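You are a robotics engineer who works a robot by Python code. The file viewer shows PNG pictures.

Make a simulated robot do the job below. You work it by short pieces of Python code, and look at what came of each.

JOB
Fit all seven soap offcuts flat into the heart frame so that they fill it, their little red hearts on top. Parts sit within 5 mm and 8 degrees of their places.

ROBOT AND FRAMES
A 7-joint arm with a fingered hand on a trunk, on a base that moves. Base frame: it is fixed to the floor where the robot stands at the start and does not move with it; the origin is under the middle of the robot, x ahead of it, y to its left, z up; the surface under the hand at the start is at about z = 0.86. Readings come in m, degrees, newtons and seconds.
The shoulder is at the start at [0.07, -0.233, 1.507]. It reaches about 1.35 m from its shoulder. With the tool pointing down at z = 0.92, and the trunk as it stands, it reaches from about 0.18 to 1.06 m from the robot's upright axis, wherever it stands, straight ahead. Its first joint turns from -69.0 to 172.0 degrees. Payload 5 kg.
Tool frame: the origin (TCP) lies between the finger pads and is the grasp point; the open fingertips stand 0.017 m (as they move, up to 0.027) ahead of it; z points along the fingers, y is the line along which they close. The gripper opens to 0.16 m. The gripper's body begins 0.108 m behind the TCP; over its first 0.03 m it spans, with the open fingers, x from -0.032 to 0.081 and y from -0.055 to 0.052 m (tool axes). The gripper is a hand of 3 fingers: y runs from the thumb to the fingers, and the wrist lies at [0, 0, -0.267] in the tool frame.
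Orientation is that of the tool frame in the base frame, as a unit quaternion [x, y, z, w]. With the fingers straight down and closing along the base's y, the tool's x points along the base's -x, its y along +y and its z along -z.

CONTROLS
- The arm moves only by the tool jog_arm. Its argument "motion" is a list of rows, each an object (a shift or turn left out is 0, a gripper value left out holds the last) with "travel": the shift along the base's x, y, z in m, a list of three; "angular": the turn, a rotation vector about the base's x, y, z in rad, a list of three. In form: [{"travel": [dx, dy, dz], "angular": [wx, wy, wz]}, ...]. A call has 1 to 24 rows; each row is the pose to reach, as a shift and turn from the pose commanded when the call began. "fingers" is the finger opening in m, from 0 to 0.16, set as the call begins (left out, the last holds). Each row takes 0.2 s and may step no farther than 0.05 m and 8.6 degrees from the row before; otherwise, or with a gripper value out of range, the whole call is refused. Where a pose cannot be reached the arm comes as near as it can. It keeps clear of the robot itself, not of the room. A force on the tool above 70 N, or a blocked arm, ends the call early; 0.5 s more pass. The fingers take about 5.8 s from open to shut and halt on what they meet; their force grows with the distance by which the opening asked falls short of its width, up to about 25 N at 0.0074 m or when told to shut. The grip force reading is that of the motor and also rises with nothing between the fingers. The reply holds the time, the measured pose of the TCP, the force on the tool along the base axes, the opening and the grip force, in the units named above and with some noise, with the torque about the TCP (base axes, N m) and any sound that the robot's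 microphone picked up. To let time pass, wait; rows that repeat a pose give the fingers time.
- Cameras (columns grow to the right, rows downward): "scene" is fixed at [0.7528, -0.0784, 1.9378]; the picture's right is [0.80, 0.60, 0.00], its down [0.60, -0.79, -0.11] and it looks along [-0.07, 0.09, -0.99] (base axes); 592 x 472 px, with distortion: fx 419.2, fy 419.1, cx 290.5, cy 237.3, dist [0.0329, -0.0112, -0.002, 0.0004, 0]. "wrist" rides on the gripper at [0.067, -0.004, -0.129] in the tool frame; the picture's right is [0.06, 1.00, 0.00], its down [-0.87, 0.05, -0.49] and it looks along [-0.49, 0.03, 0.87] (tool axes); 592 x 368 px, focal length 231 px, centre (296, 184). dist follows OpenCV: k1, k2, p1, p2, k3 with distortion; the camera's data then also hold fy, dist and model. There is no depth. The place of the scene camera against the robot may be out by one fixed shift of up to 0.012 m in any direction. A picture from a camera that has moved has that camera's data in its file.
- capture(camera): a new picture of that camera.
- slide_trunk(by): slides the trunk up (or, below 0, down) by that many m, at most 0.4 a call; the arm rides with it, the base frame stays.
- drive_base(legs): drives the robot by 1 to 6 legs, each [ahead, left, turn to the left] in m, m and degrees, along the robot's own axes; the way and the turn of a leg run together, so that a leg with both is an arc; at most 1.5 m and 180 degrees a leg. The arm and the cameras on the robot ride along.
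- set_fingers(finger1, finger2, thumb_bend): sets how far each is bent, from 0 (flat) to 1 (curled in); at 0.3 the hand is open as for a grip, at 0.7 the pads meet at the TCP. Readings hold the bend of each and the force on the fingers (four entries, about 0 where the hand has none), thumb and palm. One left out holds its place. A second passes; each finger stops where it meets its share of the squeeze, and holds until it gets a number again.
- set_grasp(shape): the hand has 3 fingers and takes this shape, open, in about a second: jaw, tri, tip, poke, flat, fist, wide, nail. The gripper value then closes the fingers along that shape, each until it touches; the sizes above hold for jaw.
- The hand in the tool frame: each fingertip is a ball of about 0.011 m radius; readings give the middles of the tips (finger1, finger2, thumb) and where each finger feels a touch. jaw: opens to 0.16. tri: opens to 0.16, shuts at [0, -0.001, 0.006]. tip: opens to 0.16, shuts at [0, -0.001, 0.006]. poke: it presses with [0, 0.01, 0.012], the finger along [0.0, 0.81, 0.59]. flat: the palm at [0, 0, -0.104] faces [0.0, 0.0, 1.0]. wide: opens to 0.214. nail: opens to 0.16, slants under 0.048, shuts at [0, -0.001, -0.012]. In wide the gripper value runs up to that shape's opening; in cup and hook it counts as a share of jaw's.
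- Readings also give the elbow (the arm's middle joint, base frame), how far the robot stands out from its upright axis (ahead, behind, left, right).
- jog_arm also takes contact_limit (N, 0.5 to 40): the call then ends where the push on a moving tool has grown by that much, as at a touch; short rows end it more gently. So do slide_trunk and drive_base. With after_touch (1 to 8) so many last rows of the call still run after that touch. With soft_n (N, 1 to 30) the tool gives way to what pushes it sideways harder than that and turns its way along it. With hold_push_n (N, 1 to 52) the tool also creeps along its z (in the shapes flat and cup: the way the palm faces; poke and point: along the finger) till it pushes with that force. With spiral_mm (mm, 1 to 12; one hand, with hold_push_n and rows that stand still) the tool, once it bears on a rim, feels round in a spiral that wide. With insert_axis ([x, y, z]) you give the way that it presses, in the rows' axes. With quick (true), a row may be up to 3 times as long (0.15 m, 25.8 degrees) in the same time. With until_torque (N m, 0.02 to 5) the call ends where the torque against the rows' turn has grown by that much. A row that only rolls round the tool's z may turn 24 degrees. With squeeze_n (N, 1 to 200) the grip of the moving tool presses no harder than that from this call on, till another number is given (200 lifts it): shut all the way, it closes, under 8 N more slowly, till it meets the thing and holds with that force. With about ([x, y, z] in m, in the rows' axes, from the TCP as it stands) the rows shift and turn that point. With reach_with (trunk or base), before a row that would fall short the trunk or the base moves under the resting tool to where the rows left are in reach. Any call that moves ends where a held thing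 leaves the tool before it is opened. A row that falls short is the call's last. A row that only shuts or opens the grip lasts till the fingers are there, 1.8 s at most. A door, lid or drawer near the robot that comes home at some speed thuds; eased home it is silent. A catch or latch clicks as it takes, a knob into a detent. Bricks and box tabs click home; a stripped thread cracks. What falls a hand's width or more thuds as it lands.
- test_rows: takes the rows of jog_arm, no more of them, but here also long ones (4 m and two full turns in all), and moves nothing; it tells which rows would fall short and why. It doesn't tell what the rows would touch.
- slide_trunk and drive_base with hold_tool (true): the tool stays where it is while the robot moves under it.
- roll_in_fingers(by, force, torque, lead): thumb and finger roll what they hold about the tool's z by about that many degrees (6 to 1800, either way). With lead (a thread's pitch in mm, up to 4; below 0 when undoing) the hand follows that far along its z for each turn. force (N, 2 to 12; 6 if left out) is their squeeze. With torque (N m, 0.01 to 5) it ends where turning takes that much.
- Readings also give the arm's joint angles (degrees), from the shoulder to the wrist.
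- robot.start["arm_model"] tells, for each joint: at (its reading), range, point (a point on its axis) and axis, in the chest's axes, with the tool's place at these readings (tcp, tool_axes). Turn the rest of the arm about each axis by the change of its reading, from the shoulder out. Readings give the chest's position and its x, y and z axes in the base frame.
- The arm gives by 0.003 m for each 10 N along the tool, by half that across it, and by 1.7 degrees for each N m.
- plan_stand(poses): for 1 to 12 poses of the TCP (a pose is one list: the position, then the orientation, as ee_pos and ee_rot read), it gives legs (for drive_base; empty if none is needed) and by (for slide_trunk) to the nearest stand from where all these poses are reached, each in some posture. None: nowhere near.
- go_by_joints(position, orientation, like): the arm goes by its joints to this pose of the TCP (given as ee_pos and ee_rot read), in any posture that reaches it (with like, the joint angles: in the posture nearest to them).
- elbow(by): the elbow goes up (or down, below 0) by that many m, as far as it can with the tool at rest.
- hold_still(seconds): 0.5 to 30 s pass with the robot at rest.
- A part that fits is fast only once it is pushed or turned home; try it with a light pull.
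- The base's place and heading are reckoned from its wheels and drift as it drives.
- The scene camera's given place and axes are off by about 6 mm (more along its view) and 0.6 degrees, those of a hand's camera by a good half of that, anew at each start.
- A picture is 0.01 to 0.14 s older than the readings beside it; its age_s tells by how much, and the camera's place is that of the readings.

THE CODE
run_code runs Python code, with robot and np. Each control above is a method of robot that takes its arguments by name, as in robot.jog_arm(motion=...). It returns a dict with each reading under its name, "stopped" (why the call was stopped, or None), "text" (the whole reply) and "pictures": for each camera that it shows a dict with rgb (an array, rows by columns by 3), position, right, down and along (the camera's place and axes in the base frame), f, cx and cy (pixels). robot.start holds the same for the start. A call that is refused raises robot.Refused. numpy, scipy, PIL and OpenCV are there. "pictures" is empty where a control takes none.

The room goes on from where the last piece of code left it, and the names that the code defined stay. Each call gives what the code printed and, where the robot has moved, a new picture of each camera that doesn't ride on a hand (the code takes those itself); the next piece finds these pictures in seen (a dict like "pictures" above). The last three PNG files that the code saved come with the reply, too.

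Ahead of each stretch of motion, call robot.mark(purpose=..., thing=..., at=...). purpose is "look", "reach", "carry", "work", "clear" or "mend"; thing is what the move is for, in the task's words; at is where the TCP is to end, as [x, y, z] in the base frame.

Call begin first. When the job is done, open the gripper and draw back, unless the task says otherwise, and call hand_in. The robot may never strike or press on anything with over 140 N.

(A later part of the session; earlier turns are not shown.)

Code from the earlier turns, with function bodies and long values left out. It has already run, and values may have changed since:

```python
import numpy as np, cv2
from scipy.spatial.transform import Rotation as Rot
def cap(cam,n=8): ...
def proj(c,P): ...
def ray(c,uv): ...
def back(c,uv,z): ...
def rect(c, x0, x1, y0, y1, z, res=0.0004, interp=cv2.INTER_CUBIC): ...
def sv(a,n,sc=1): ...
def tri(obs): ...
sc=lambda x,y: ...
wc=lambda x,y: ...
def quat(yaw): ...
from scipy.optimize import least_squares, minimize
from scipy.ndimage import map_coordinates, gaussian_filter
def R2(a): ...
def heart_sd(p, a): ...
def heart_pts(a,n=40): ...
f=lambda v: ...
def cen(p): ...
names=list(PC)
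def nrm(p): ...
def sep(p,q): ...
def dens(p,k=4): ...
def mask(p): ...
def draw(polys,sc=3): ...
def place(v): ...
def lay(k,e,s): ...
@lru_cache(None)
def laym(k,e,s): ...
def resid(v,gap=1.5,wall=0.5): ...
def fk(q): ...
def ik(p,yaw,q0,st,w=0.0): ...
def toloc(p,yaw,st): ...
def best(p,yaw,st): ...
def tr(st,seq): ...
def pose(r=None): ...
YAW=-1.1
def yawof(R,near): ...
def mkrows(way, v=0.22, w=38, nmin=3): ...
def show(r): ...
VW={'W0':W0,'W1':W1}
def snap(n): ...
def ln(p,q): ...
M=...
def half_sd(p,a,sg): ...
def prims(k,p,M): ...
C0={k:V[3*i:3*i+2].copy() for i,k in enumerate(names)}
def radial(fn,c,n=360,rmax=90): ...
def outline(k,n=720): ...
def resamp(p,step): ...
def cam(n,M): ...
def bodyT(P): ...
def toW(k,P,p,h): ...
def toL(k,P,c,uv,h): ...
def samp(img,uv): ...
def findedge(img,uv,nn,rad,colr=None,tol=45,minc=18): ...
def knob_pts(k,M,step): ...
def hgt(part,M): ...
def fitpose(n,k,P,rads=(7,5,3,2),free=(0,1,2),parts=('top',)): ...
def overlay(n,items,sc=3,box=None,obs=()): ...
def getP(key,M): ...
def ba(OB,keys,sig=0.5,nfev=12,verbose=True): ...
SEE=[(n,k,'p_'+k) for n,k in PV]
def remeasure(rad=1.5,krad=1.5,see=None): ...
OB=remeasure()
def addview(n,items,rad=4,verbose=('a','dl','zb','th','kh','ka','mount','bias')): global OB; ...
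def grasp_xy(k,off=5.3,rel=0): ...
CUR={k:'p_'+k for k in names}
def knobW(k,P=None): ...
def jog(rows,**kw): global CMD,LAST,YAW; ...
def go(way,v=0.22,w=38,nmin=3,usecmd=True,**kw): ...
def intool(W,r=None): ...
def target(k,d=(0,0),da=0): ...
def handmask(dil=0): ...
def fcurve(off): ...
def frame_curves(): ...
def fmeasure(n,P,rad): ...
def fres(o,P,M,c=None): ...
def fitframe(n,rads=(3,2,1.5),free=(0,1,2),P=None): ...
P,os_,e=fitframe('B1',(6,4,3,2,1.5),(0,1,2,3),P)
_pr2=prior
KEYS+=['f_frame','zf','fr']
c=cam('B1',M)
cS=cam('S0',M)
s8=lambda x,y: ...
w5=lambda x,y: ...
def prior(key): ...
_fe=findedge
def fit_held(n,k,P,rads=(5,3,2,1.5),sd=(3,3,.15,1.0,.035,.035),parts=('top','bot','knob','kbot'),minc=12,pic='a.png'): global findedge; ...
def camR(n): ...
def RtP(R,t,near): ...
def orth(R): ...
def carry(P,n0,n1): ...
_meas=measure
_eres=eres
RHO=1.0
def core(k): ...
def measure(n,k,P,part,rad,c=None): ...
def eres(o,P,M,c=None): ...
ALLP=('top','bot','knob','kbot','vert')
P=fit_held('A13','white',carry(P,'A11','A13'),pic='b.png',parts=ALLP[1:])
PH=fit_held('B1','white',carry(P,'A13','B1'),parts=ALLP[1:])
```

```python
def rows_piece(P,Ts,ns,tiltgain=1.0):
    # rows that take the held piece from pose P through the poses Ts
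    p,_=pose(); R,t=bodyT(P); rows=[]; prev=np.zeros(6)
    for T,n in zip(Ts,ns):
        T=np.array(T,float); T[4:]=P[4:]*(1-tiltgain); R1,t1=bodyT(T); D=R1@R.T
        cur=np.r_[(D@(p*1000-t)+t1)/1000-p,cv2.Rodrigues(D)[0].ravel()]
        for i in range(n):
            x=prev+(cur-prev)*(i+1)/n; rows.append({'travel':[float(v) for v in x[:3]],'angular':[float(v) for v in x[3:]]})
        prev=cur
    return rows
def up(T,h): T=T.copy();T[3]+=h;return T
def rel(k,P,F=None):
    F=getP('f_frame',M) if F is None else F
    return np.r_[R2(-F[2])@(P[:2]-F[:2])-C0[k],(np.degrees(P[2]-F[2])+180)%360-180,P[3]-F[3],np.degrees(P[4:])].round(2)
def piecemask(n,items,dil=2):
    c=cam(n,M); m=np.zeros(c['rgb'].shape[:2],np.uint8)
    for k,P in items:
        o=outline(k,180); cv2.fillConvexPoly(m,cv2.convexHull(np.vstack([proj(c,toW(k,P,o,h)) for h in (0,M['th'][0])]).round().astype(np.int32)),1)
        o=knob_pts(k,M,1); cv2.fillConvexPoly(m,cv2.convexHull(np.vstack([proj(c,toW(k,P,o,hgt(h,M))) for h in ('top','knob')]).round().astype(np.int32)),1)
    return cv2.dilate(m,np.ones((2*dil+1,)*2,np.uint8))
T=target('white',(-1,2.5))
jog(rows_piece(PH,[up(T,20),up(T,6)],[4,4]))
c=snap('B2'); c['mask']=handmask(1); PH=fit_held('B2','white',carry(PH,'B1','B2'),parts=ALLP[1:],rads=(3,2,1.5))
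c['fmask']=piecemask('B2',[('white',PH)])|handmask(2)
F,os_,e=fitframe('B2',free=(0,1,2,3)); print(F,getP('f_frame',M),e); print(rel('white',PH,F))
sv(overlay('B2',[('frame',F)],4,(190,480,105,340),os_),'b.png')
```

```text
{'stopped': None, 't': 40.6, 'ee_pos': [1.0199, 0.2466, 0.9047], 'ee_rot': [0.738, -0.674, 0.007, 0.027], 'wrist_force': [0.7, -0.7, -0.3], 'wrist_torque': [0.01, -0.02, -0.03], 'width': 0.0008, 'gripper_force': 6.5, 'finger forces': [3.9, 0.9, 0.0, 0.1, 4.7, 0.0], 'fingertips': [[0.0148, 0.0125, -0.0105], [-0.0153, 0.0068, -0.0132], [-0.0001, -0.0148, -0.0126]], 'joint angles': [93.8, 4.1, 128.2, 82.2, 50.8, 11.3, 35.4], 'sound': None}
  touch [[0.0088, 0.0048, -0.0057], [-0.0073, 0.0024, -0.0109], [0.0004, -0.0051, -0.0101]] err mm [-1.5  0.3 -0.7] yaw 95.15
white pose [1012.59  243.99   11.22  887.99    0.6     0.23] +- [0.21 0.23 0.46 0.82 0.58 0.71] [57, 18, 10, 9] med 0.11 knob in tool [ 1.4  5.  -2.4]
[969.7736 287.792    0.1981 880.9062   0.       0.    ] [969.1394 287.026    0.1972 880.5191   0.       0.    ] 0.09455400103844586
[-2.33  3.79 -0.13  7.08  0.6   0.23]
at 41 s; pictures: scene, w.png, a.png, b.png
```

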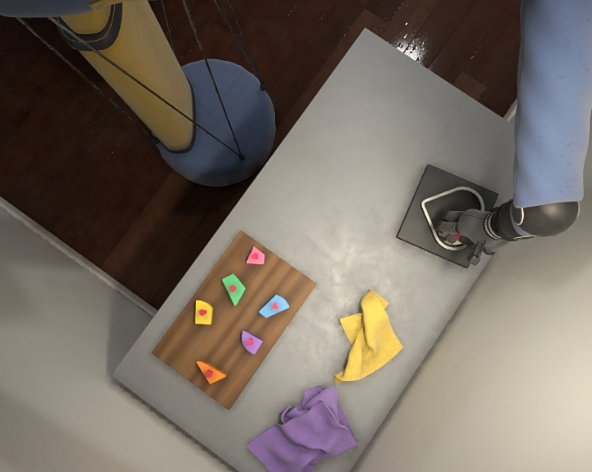

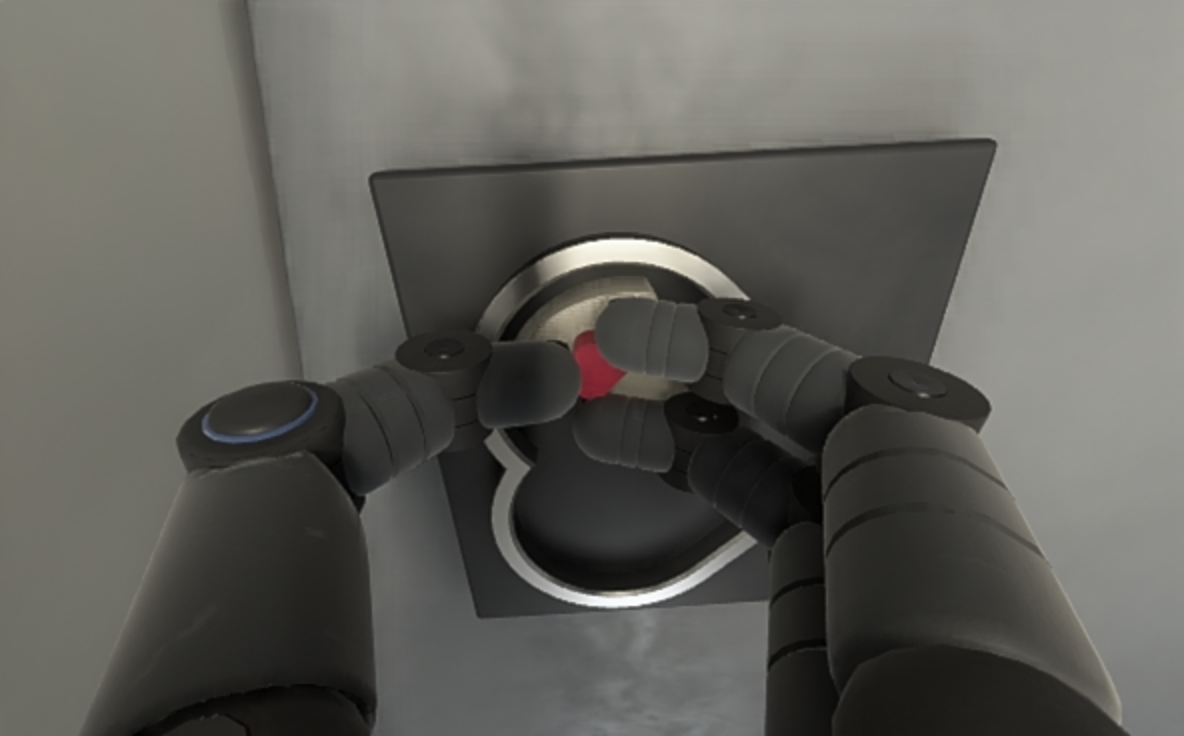

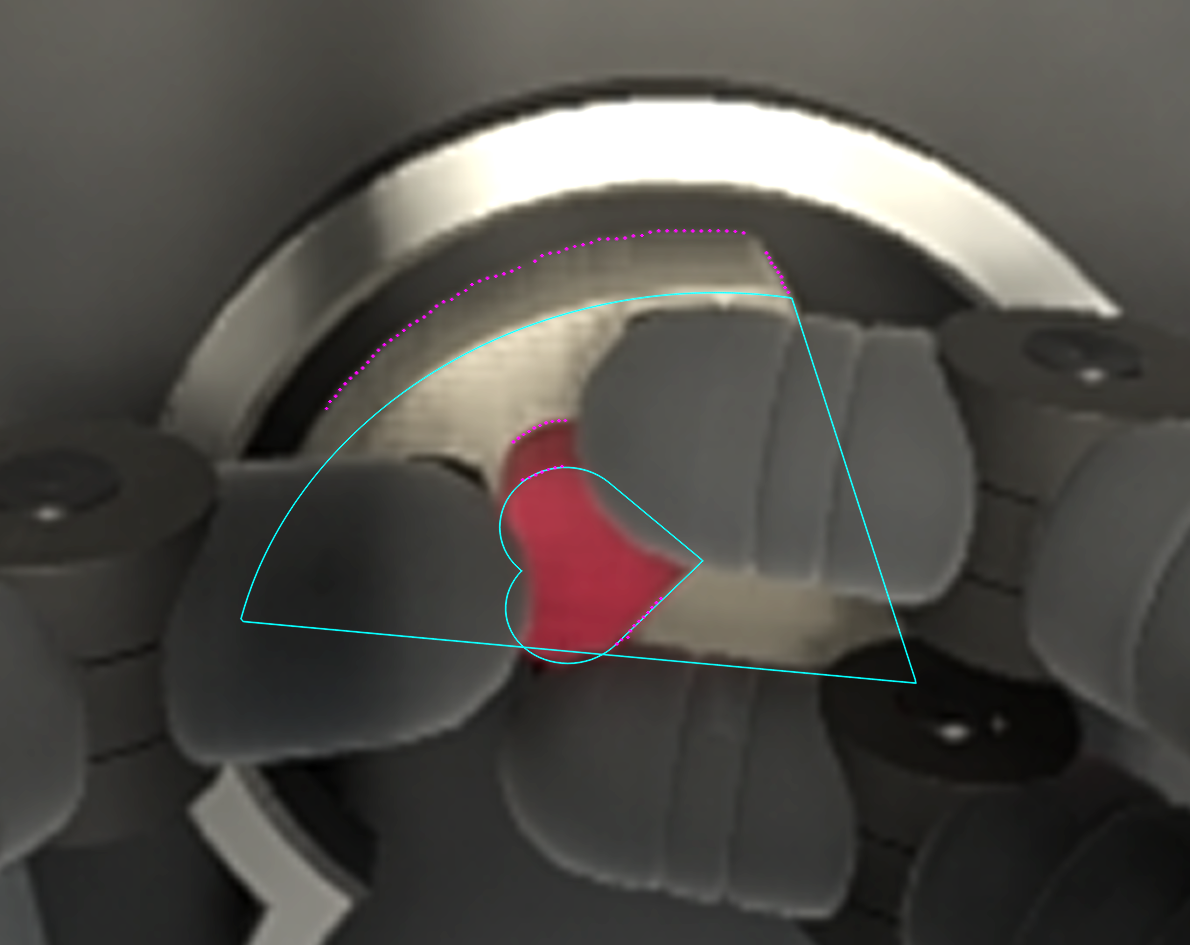

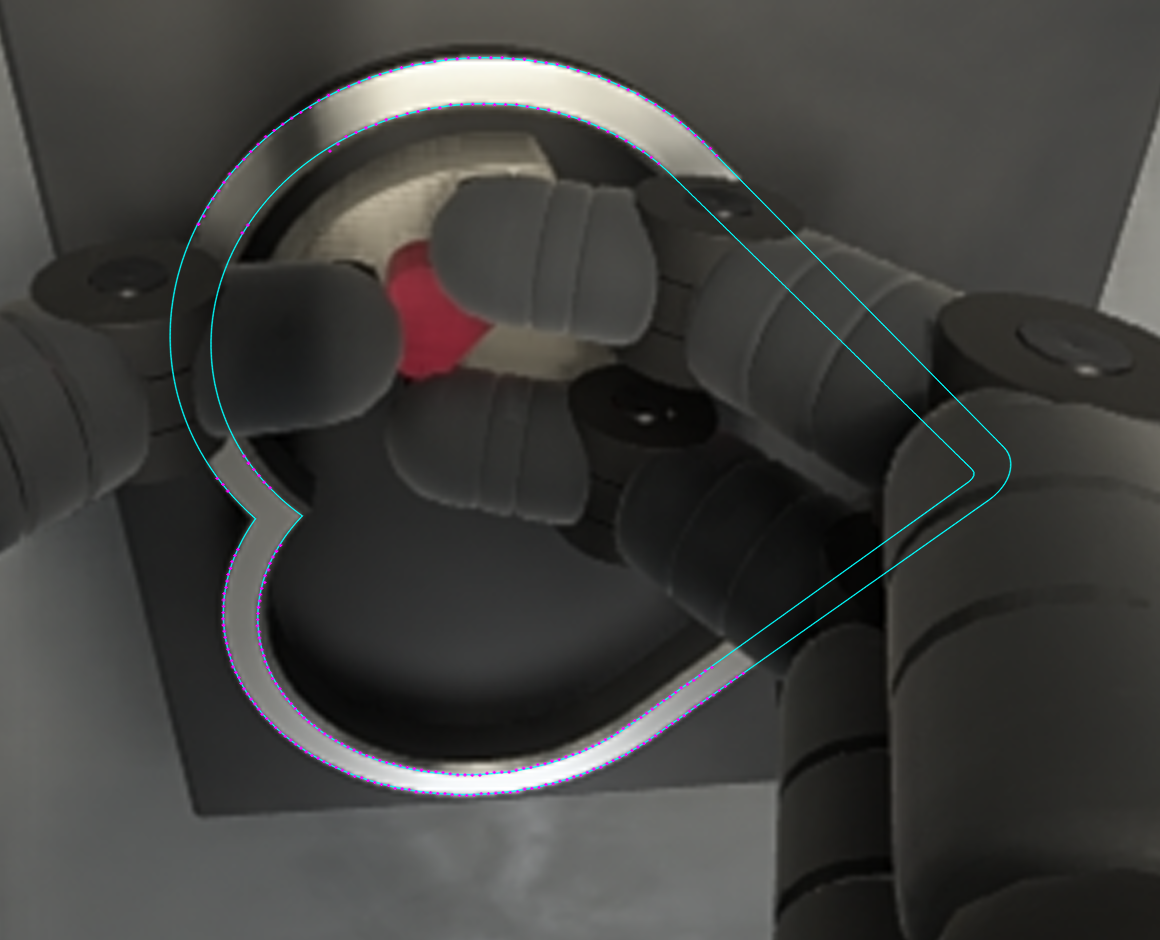

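```python
def target(k,d=(0,0),da=0,F=None):
    F=getP('f_frame',M) if F is None else F
    return np.r_[F[:2]+R2(F[2])@(C0[k]+d),F[2]+np.radians(da),F[3],0,0]
PLACED={}
def look(n,prev,k,parts=ALLP[1:],rads=(3,2,1.5),sd=(3,3,.15,.5,.025,.025)):
    global PH,F
    c=snap(n); c['mask']=handmask(1); PH=fit_held(n,k,carry(PH,prev,n),parts=parts,rads=rads,sd=sd)
    c['fmask']=piecemask(n,[(k,PH)]+[(q,target(q,v[:2],v[2])) for q,v in PLACED.items()],3)|handmask(2)
    F,os_,e=fitframe(n,free=(0,1,2,3)); print('frame',F[:4],round(e,2),sum(len(o['uv']) for o in os_)); print('REL',rel(k,PH,F))
T=target('white',(0.3,-0.5),0,F)
jog(rows_piece(PH,[up(T,2.5),up(T,-4)],[3,6],0),contact_limit=2)
look('B3','B2','white')
```

```text
{'stopped': "stopped in row 6: the force on the tool changed by as much as was asked; the commanded pose now lies on the row's line, as far along as the tool got", 't': 42.3, 'ee_pos': [1.0236, 0.2439, 0.899], 'ee_rot': [0.738, -0.674, 0.007, 0.027], 'wrist_force': [0.6, 0.0, -0.2], 'wrist_torque': [0.0, 0.0, 0.01], 'width': 0.0009, 'gripper_force': 6.2, 'finger forces': [4.8, 1.2, 0.0, 0.0, 5.3, 0.1], 'fingertips': [[0.0155, 0.0121, -0.0116], [-0.0153, 0.0068, -0.0132], [-0.0001, -0.0148, -0.0126]], 'joint angles': [93.3, 4.7, 128.3, 81.2, 50.8, 11.4, 35.5], 'sound': None}
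  touch [[0.0089, 0.0051, -0.0053], [-0.0069, 0.003, -0.0113], [0.0006, -0.0044, -0.0101]] err mm [0. 0. 0.] yaw 95.15
white pose [1015.51  241.41   11.03  882.16    2.04    2.62] +- [0.23 0.18 0.7  0.48 0.59 0.71] [51, 19, 9, 6] med 0.23 knob in tool [ 1.8  5.  -2.1]
frame [969.4949 287.5711   0.1987 880.0165] 0.1 271
REL [ 0.31  0.83 -0.35  2.14  2.04  2.62]
at 42 s; pictures: scene, w.png, a.png
```

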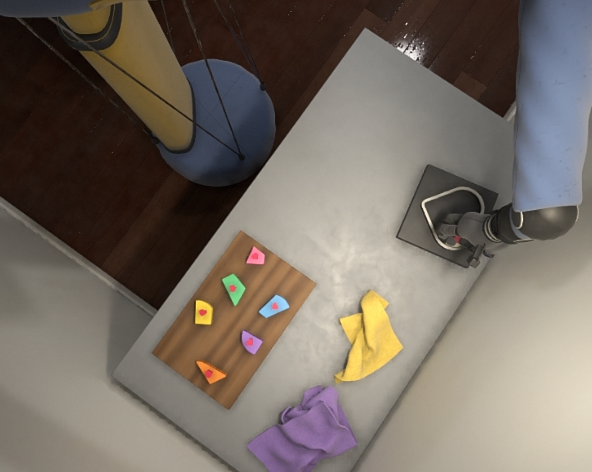

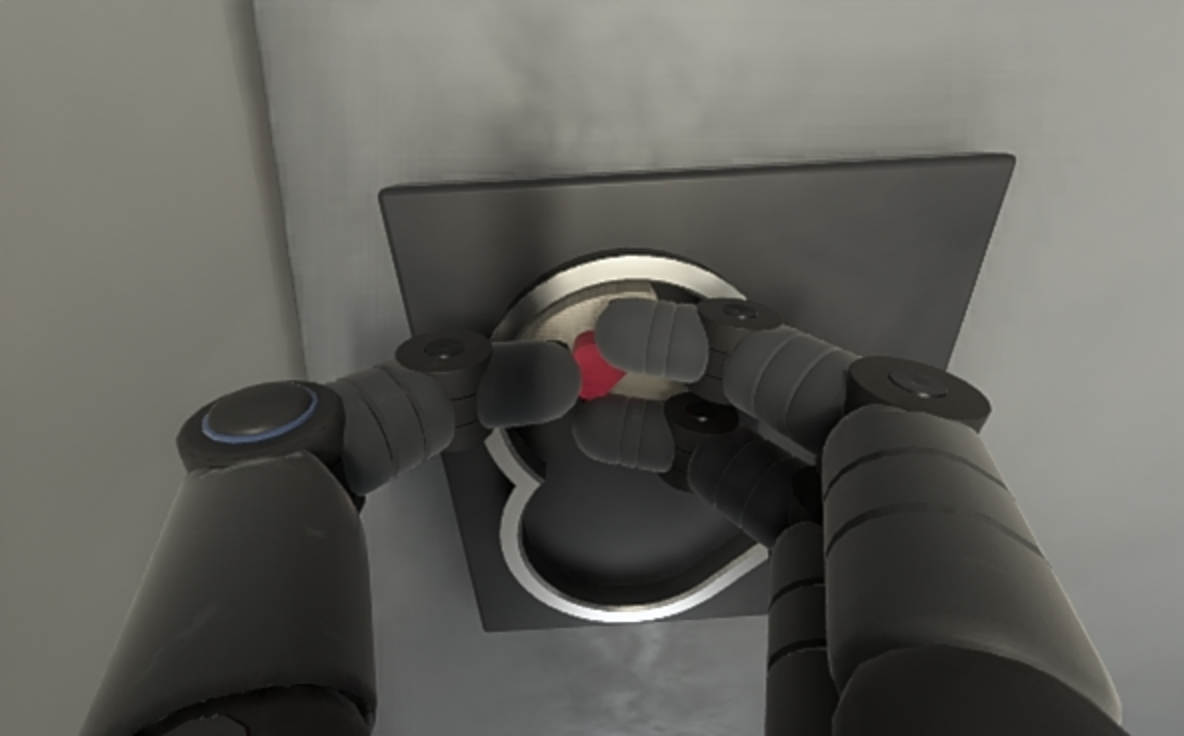

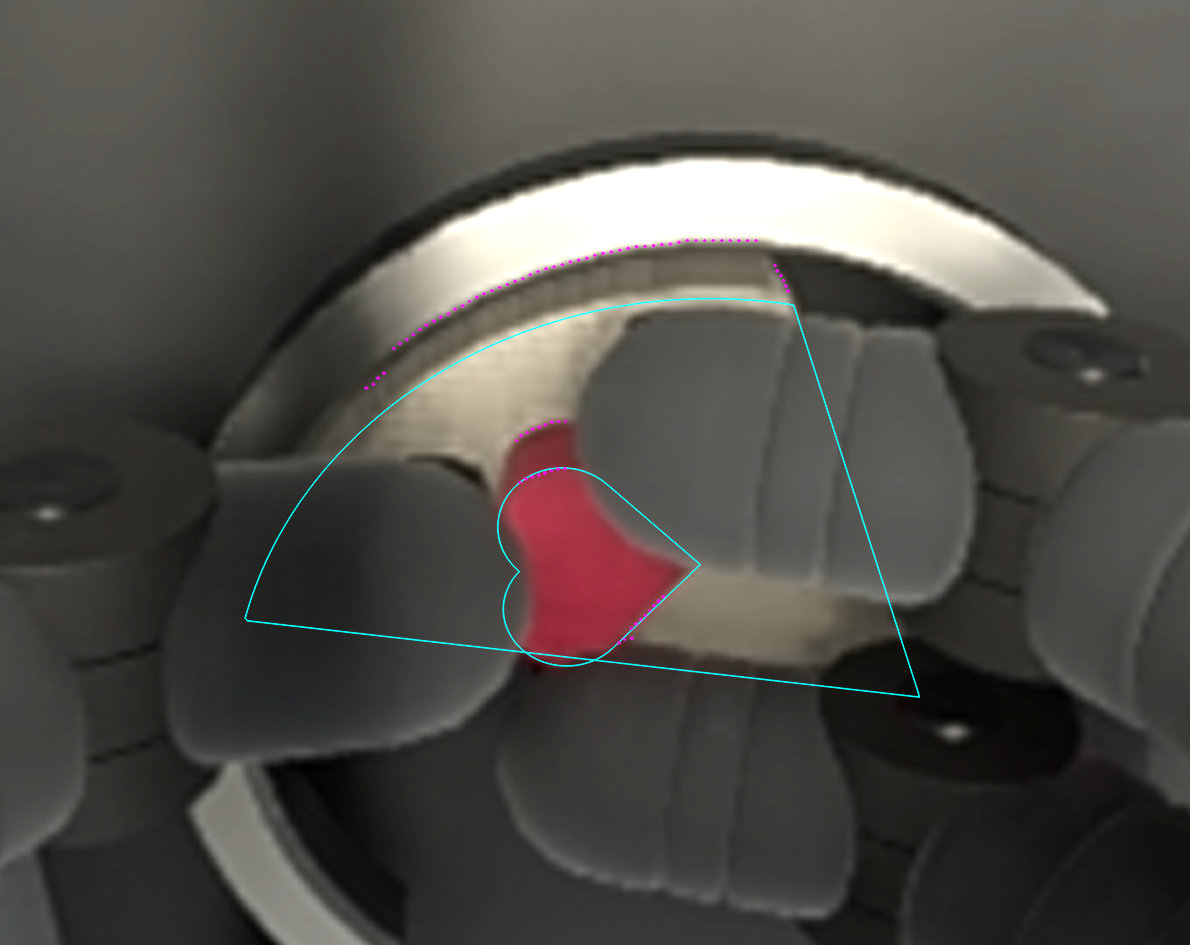

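```python
PB2=np.array([1012.59,243.99,np.radians(11.22),887.99,0.01,0.004]); print(rel('white',carry(PB2,'B2','B3'),F))
robot.mark(purpose='clear',thing='white soap offcut',at=[1.02,0.244,0.94])
jog([{'travel':[0,0,z]} for z in (0,0,0.0005,0.003,0.012,0.028,0.04)],fingers=0.018)
c=snap('B4')
```

```text
[ 1.12 -0.43 -0.16  2.27  0.63  0.32]
{'stopped': None, 't': 44.9, 'ee_pos': [1.0245, 0.2421, 0.9413], 'ee_rot': [0.739, -0.674, 0.007, 0.026], 'wrist_force': [0.6, 0.2, 0.0], 'wrist_torque': [0.0, -0.02, 0.02], 'width': 0.018, 'gripper_force': 0.1, 'finger forces': [0.0, 0.1, 0.0, 0.1, 0.0, 0.0], 'fingertips': [[0.0153, 0.019, -0.0107], [-0.0154, 0.0194, -0.0115], [0.0004, -0.0201, -0.0135]], 'joint angles': [96.2, 3.7, 126.4, 83.8, 52.4, 12.4, 34.6], 'sound': None}
  touch None err mm [ 0.9 -1.8  2.3] yaw 95.23
at 45 s; pictures: scene, w.png
```

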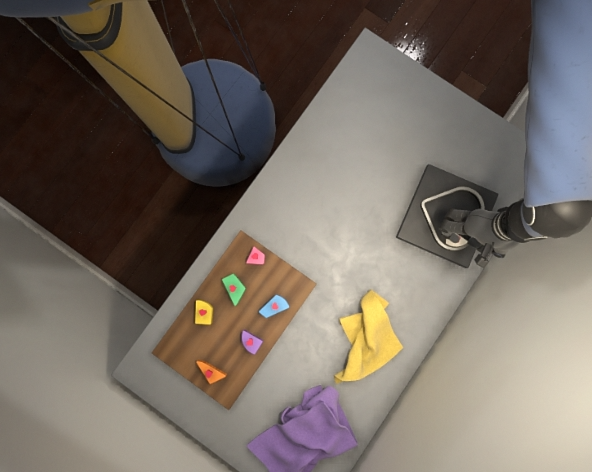

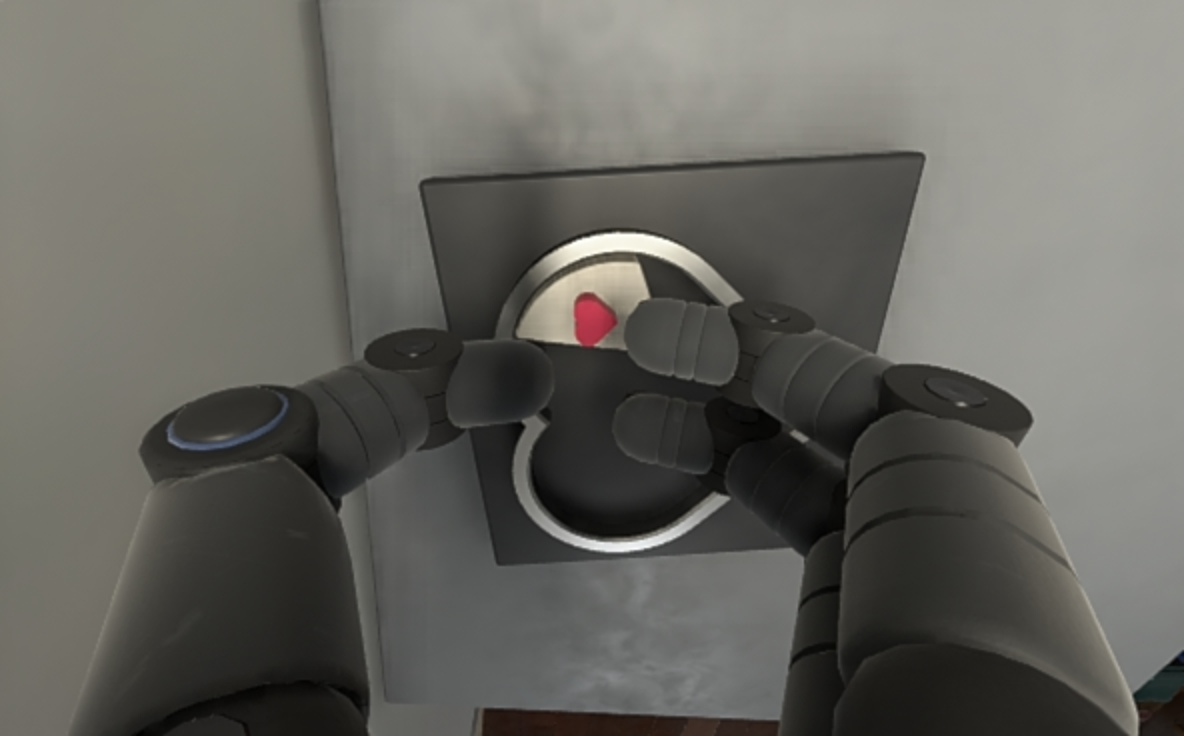

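```python
def openmask(dil=1):
    m=np.zeros((736,1184),np.uint8)
    cv2.fillPoly(m,[np.array([(65,736),(148,480),(136,445),(165,405),(230,384),(300,380),(362,356),(368,336),(410,325),(460,336),(530,337),(556,365),(552,405),(525,426),(468,430),(450,450),(410,460),(345,500),(368,570),(375,736)]),
      np.array([(622,335),(628,310),(645,296),(730,299),(770,297),(815,315),(890,364),(965,363),(1035,410),(1020,445),(1160,736),(785,736),(805,556),(740,512),(700,480),(635,466),(609,430),(618,400),(635,391),(710,395),(728,390),(728,386),(650,376),(628,358)])],1)
    m=m[::2,::2]; return cv2.dilate(m,np.ones((2*dil+1,)*2,np.uint8))
M['zf']=M['zf']+1.5; M['fr'][2]=12.
def prior(key):
    if key=='fr': return np.array([2,9,12.]),np.array([5,5,2])
    if key[:2]=='v_' and key!='v_S0': return np.zeros(6),np.array([.55,.55,.55,.1,.1,.1])
    return _pr2(key)
VW['B4']['mask']=openmask(); VW['B4']['fmask']=piecemask('B4',[('white',target('white'))],1)|openmask(2)
P,os_,e=fitpose('B4','white',target('white'),rads=(3,2),parts=('top','knob')); M['q_white']=P[:3].copy()
addview('B2',[('frame','f_frame')],rad=2,verbose=())
addview('B4',[('frame','f_frame'),('white','q_white')],rad=2,verbose=('a','dl','zb','zf','fr','mount','bias'))
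print(rel('white',getP('q_white',M))); PLACED['white']=rel('white',getP('q_white',M))[:3]
sv(overlay('B4',[('frame',getP('f_frame',M)),('white',getP('q_white',M))],7,(230,400,105,240),[o for o in OB if o['n']=='B4']),'a.png')
CMD=pose()[0]
for k in names:
    if k=='white': continue
    gx,gy=grasp_xy(k); gy%=360
    for y in (gy,gy-360):
        if y>-130 and y<290:
            rows=mkrows([(*gx,0.945,y),(*gx,0.887,y)],v=.5,w=80); print(k,round(y),robot.test_rows(motion=rows)['text'].split('\n')[0][:150])
```

```text
cost 155.07438645913103 n 3861 med px 0.078269763349845
cost 139.94951939639498 n 3883 med px 0.07748134180947155
  f_frame [969.4   287.43    0.198] +- [0.52 0.62 0.  ]
  v_B2 [-0.352 -0.404 -0.165 -0.011  0.002 -0.012] +- [0.39 0.39 0.41 0.08 0.08 0.08]
cost 174.31008840814536 n 4242 med px 0.08048212819390452
cost 161.27240413931273 n 4245 med px 0.08003852651309554
  a [87.664] +- [0.27]
  dl [0.669] +- [0.1]
  zb [869.015] +- [0.49]
  mount [ 1.314 -1.254  1.001  0.112  0.049  0.258] +- [0.34 0.49 0.69 0.07 0.06 0.08]
  bias [0.127 0.113] +- [0.03 0.03]
  f_frame [969.19  287.368   0.197] +- [0.47 0.56 0.  ]
  zf [883.594] +- [0.91]
  fr [ 1.912  8.712 11.176] +- [0.16 0.18 0.89]
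  v_B4 [ 0.478  0.012 -0.347 -0.046 -0.005  0.023] +- [0.33 0.32 0.36 0.09 0.09 0.08]
  q_white [1016.089  239.656    0.199] +- [0.47 0.54 0.01]
[ 0.95 -0.82  0.11  0.    0.    0.  ]
pink 257 would fall short: row 12, 13 (row 12: joint 5, 7 at its end (1 is at the shoulder); short by 0.017 m and 5.0 degrees; another posture of the arm reach
pink -103 every row is in reach
green -38 every row is in reach
blue 159 every row is in reach
yellow 202 every row is in reach
purple 263 would fall short: row 12, 13 (row 12: joint 5, 7 at its end (1 is at the shoulder); short by 0.007 m and 2.0 degrees; another posture of the arm reach
purple -97 every row is in reach
orange -39 every row is in reach
at 45 s; pictures: scene, a.png
```

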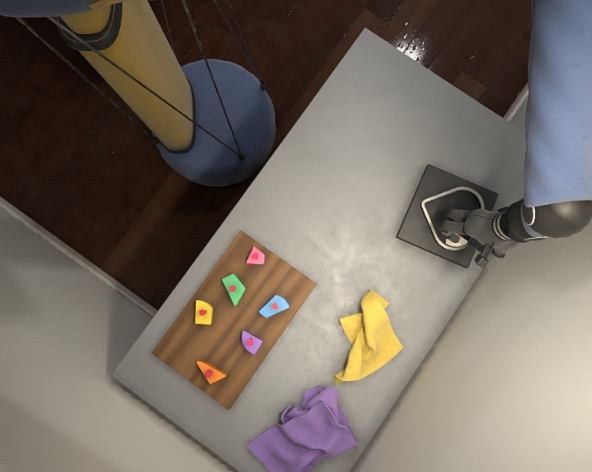

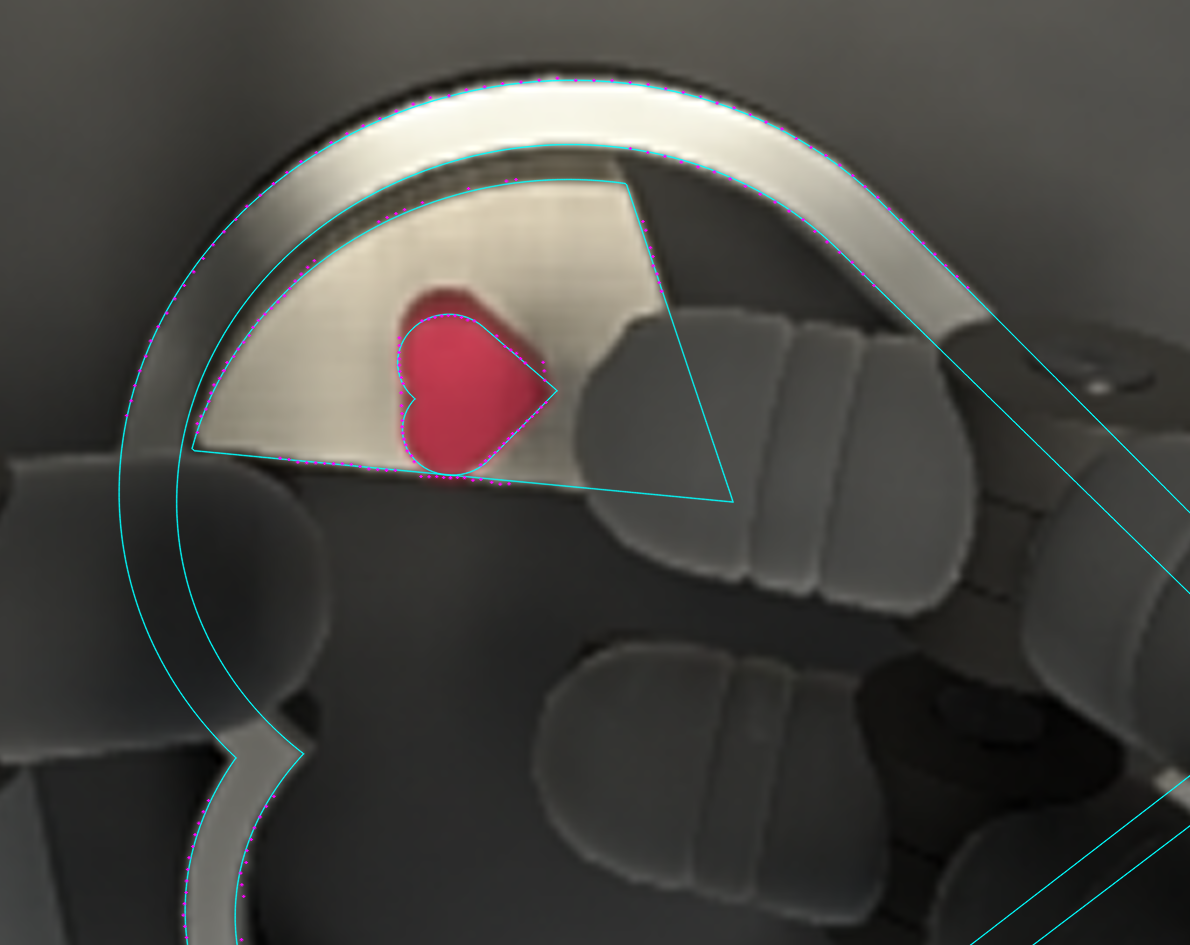

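```python
OFF=6.3
def approach(k,yaw,via=((0.85,0.1),)):
    global PH
    gx,gy=grasp_xy(k,OFF); gy=yaw+(gy-yaw+180)%360-180
    robot.mark(purpose='reach',thing=k+' soap offcut',at=[float(gx[0]),float(gx[1]),0.8865])
    p=pose()[0]; u=(gx-p[:2]); u/=np.linalg.norm(u)
    w=max(38,abs(gy-YAW)/3.3)
    if abs(gy-YAW)>135:
        rows=mkrows([(*(p[:2]+u*.05),0.95,YAW+(gy-YAW)*.1),(*(gx-u*.04),0.95,gy-(gy-YAW)*.05),(*gx,0.93,gy),(*gx,0.903,gy)],0.22,41)
        e=p-CMD
        for i,r in enumerate(rows): r['travel']=[float(x) for x in r['travel']+e*(i+1)/len(rows)]
        runrows(rows)
    else: go([(*(p[:2]+u*.05),0.95,YAW+(gy-YAW)*.1),(*(gx-u*.04),0.95,gy),(*gx,0.93,gy),(*gx,0.903,gy)],w=41)
    n=k+'0'; c=snap(n); c['mask']=openmask(2)
    PH,os_,e=fitpose(n,k,getP(CUR[k],M),rads=(5,3,2,1.5),parts=('top','knob','bot')); print(PH[:3],M[CUR[k]],e,'knob in tool',intool(knobW(k,PH)[0]))
    sv(overlay(n,[(k,PH)],7,(215,385,105,240),os_)*1.25,'a.png')
def runrows(rows,**kw):
    # splits a long path into calls of at most 24 rows
    nc=int(np.ceil(len(rows)/24)); m=int(np.ceil(len(rows)/nc)); t0=np.zeros(3); R0=Rot.identity()
    for i in range(0,len(rows),m):
        part=[{'travel':[float(x) for x in r['travel']-t0],'angular':[float(x) for x in (Rot.from_rotvec(r['angular'])*R0.inv()).as_rotvec()]} for r in rows[i:i+m]]
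        t=robot.test_rows(motion=part)['text']; assert t.startswith('every'),t
        r=jog(part,**kw); assert not r['stopped']
        l=rows[i:i+m][-1]; t0=np.array(l['travel']); R0=Rot.from_rotvec(l['angular'])
approach('blue',159)
```

```text
{'stopped': None, 't': 48.1, 'ee_pos': [0.7525, -0.1501, 0.9008], 'ee_rot': [0.984, -0.179, -0.004, 0.001], 'wrist_force': [0.1, -0.2, -0.4], 'wrist_torque': [-0.02, 0.0, 0.03], 'width': 0.018, 'gripper_force': 0.0, 'finger forces': [0.0, 0.0, 0.0, 0.0, 0.0, 0.0], 'fingertips': [[0.0153, 0.019, -0.0107], [-0.0154, 0.0194, -0.0115], [0.0004, -0.0201, -0.0135]], 'joint angles': [83.3, 26.9, 118.7, 107.8, 67.0, -13.3, -73.9], 'sound': None}
  touch None err mm [-0.3  2.  -2.2] yaw 159.38
[ 753.3162 -156.9538    1.2078] [ 752.3374 -157.3298    1.211 ] 0.11631037861279012 knob in tool [ 1.8349  7.333  12.459 ]
at 48 s; pictures: scene, w.png, a.png
```

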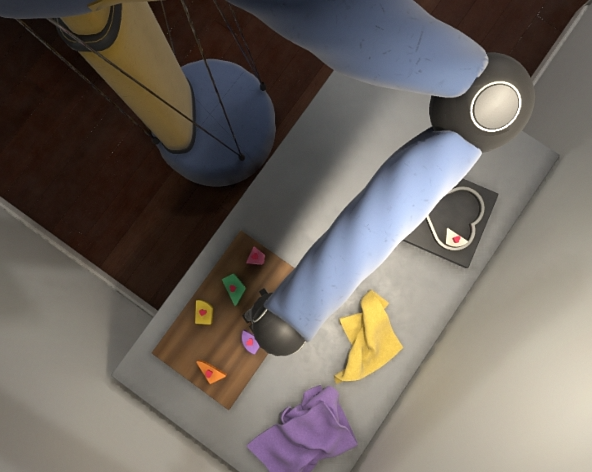

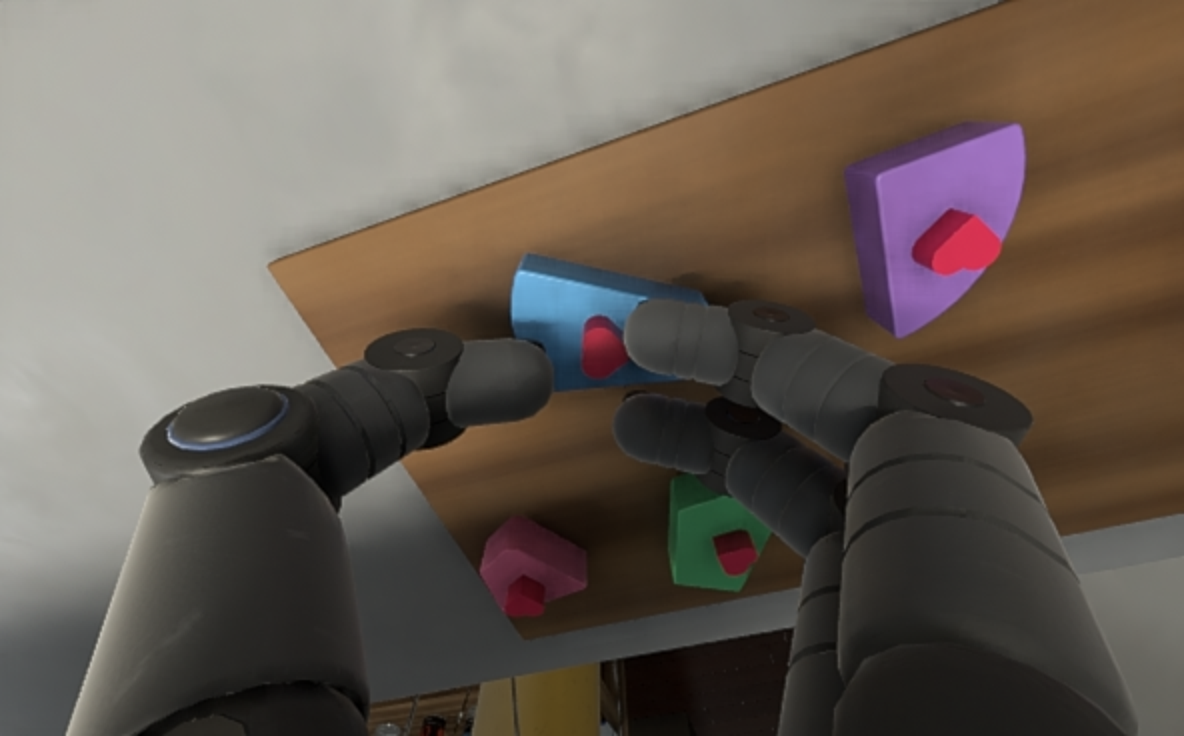

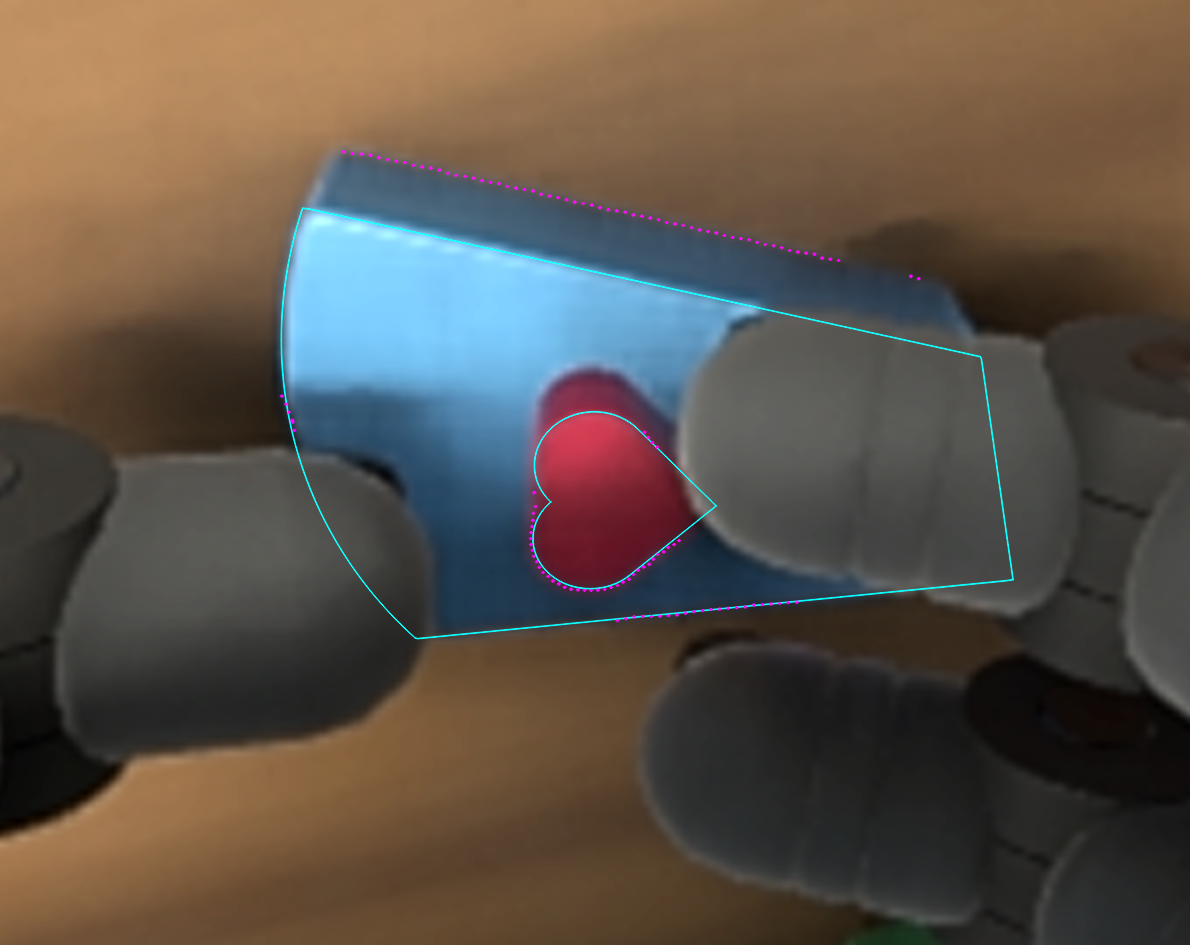

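```python
def pinch(k):
    global PH,LV
    n=k+'0'; PH=fit_held(n,k,PH,rads=(3,2,1.5),sd=(3,3,.1,.8,.004,.004),parts=ALLP)
    p,R=pose(); kw,an=knobW(k,PH); tg=kw[:2]+R2(np.radians(an))@[OFF/1000,-0.0002]; d=tg-p[:2]; h=p[2]-(kw[2]-0.0015); print('trim',d*1000,h)
    assert np.linalg.norm(d)<0.006
    zs=[-(h-.002)*f for f in (.2,.45,.75,1)]+[-(h-.002)-.001*(i+1) for i in range(6)]
    jog([{'travel':[*(d*min(1,(i+1)/2)),z]} for i,z in enumerate(zs)],contact_limit=3)
    c=snap(k+'1'); c['mask']=openmask(2); PH=fit_held(k+'1',k,PH,rads=(3,2,1.5),sd=(3,3,.1,.8,.004,.004),parts=ALLP)
    jog([{'travel':[0,0,0]}],fingers=0.0,squeeze_n=6,hold_push_n=2.5)
    c=snap(k+'2'); c['mask']=handmask(2); PH=fit_held(k+'2',k,PH,rads=(5,3,2,1.5),sd=(3,3,.1,.8,.01,.01),parts=ALLP); LV=k+'2'
pinch('blue')
```

```text
blue pose [ 753.26 -157.1    69.16  868.93   -0.08   -0.  ] +- [0.11 0.1  0.17 0.24 0.2  0.16] [108, 69, 64, 24, 9] med 0.12 knob in tool [ 1.8  7.5 12.5]
trim [ 1.3991 -1.8142] 0.014032332039972006
{'stopped': "stopped in row 10: the force on the tool changed by as much as was asked; the commanded pose now lies on the row's line, as far along as the tool got", 't': 50.8, 'ee_pos': [0.754, -0.1537, 0.8861], 'ee_rot': [0.984, -0.18, -0.002, 0.001], 'wrist_force': [-1.1, 0.0, 0.0], 'wrist_torque': [0.0, 0.02, -0.02], 'width': 0.0187, 'gripper_force': 0.0, 'finger forces': [0.0, 0.0, 0.0, 0.0, 0.2, 0.0], 'fingertips': [[0.0144, 0.0199, -0.0117], [-0.0154, 0.0194, -0.0115], [0.0004, -0.0201, -0.0135]], 'joint angles': [82.2, 27.2, 119.9, 106.5, 66.3, -14.0, -73.0], 'sound': None}
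  touch None err mm [0. 0. 0.] yaw 159.27
blue pose [ 752.34 -155.36   69.15  869.4    -0.1     0.13] +- [0.13 0.12 0.23 0.25 0.2  0.17] [86, 51, 92, 30, 10] med 0.2 knob in tool [-2.4  3.3 -2.6]
{'stopped': None, 't': 52.3, 'ee_pos': [0.753, -0.1525, 0.8859], 'ee_rot': [0.984, -0.18, -0.003, 0.001], 'wrist_force': [0.1, 0.0, 2.5], 'wrist_torque': [-0.04, 0.04, 0.0], 'width': 0.0038, 'gripper_force': 6.0, 'finger forces': [1.6, 2.6, 0.1, 0.0, 3.7, 0.1], 'fingertips': [[0.0151, 0.0101, -0.0126], [-0.0149, 0.0114, -0.0129], [0.0, -0.0141, -0.0136]], 'joint angles': [82.0, 27.2, 120.0, 106.4, 66.2, -14.0, -72.9], 'sound': None}
  touch [[0.0122, 0.0084, -0.0061], [-0.0117, 0.0072, -0.0065], [0.0004, -0.0051, -0.0113]] err mm [0. 0. 0.] yaw 159.27
blue pose [ 752.3  -156.96   69.17  869.58    0.24    0.36] +- [0.15 0.23 0.37 0.41 0.48 0.34] [48, 40, 10, 6, 11] med 0.08 knob in tool [-0.4  5.7 -3. ]
at 52 s; pictures: scene, w.png, a.png
```

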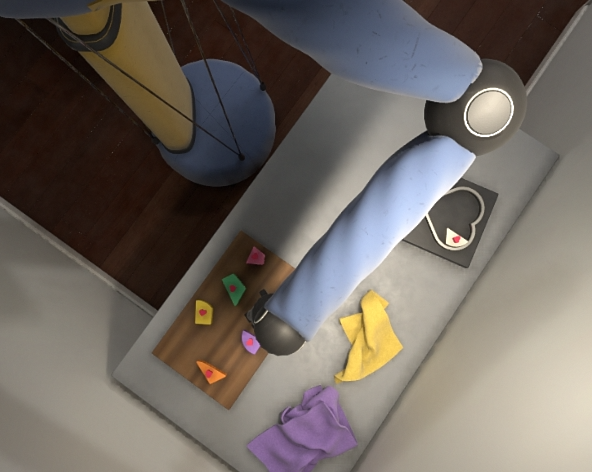

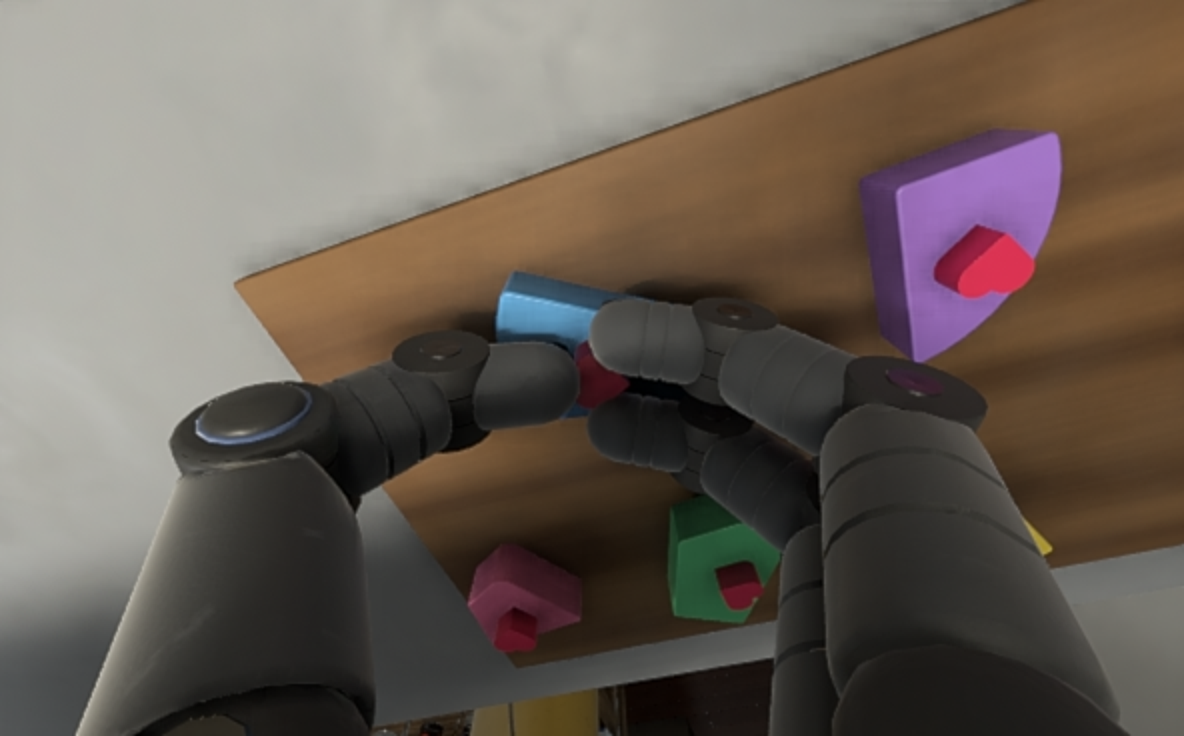

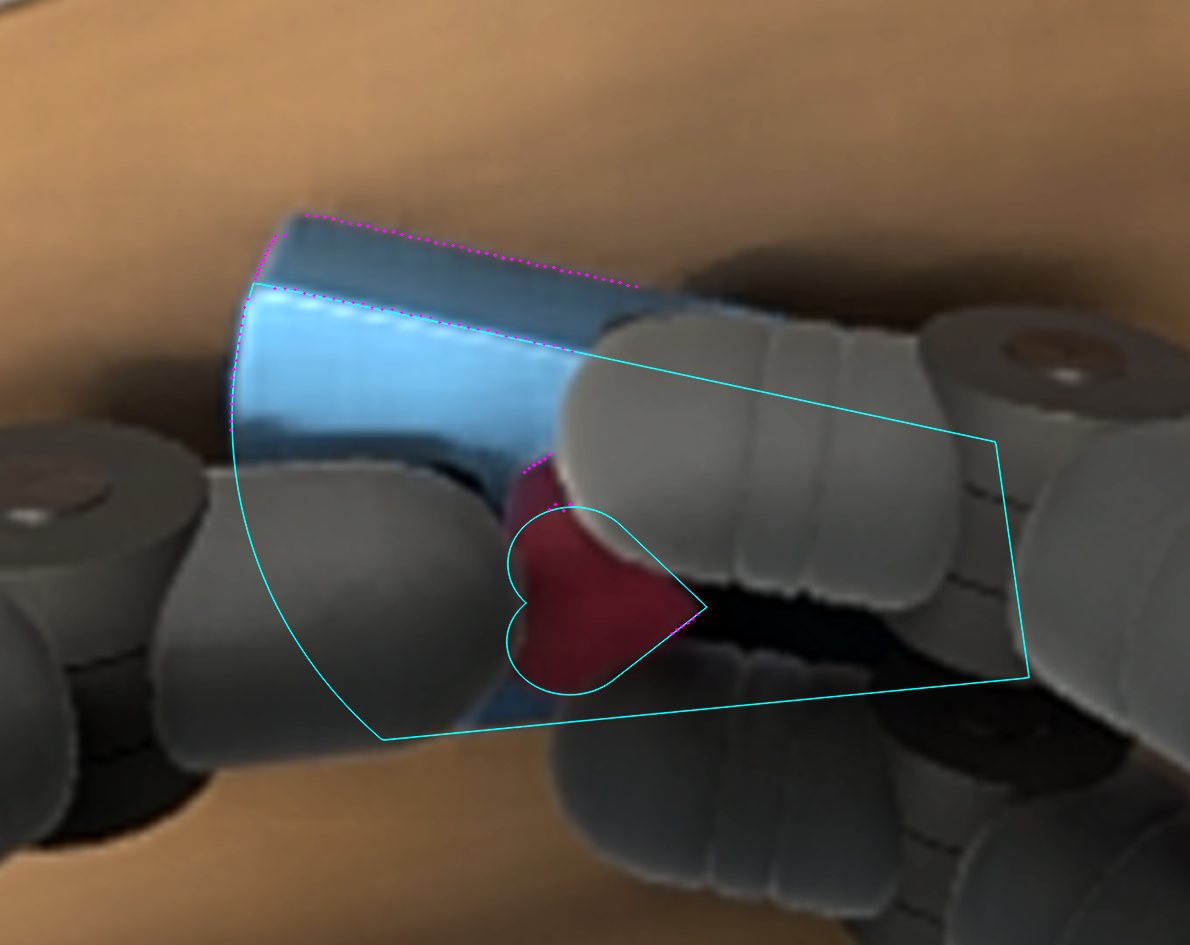

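```python
def transport(k,d=(0,0),h=25):
    global LV
    p,R=pose(); T=up(target(k,d),h); da=np.degrees(T[2]-PH[2]); yaw=101+(YAW+da-101+180)%360-180
    tg=np.r_[(T[:2]+R2(np.radians(da))@(p[:2]*1000-PH[:2]))/1000,p[2]+(T[3]-PH[3])/1000]
    robot.mark(purpose='carry',thing=k+' soap offcut',at=[float(tg[0]),float(tg[1]),float(tg[2]-h/1000)])
    u=tg[:2]-p[:2];u/=np.linalg.norm(u)
    rows=mkrows([(*p[:2],0.925,YAW),(*(p[:2]+u*.04),0.952,YAW+(yaw-YAW)*.05),(*(tg[:2]-u*.04),0.957,yaw-(yaw-YAW)*.03),(*tg[:2],0.948,yaw),(*tg,yaw)],0.2,40)
    rows=[{'travel':[0,0,0.002],'angular':[0,0,0]},{'travel':[0,0,0.006],'angular':[0,0,0]}]+rows
    runrows(rows); look(k+'3',LV,k,parts=ALLP,rads=(5,3,2,1.5),sd=(2,2,.1,.8,.04,.04)); LV=k+'3'
transport('blue',(-1.5,1.5))
```

```text
{'stopped': None, 't': 56.7, 'ee_pos': [1.0204, 0.2751, 0.9261], 'ee_rot': [0.775, -0.632, 0.004, -0.001], 'wrist_force': [0.2, 0.3, 0.3], 'wrist_torque': [0.0, -0.03, -0.06], 'width': 0.0003, 'gripper_force': 5.5, 'finger forces': [1.9, 3.6, 0.2, 0.0, 4.4, 0.0], 'fingertips': [[0.0149, 0.0083, -0.012], [-0.0154, 0.0103, -0.0121], [0.0002, -0.0125, -0.0131]], 'joint angles': [97.0, 3.4, 130.5, 84.8, 49.0, 9.9, 27.6], 'sound': None}
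  touch [[0.0079, 0.0042, -0.0114], [-0.0087, 0.0041, -0.0065], [-0.0002, -0.0033, -0.0105]] err mm [ 2.3 -0.2  1.2] yaw 101.61
blue pose [1016.43  271.29    8.79  911.45   -4.54   -0.44] +- [0.52 0.21 0.67 0.58 0.32 1.5 ] [35, 48, 12, 7, 11] med 0.13 knob in tool [-0.1  5.6 -4.6]
frame [969.5242 286.9854   0.1971 884.219 ] 0.09 292
REL [ 0.25 -0.72 -2.5  27.23 -4.54 -0.44]
at 57 s; pictures: scene, w.png, a.png
```

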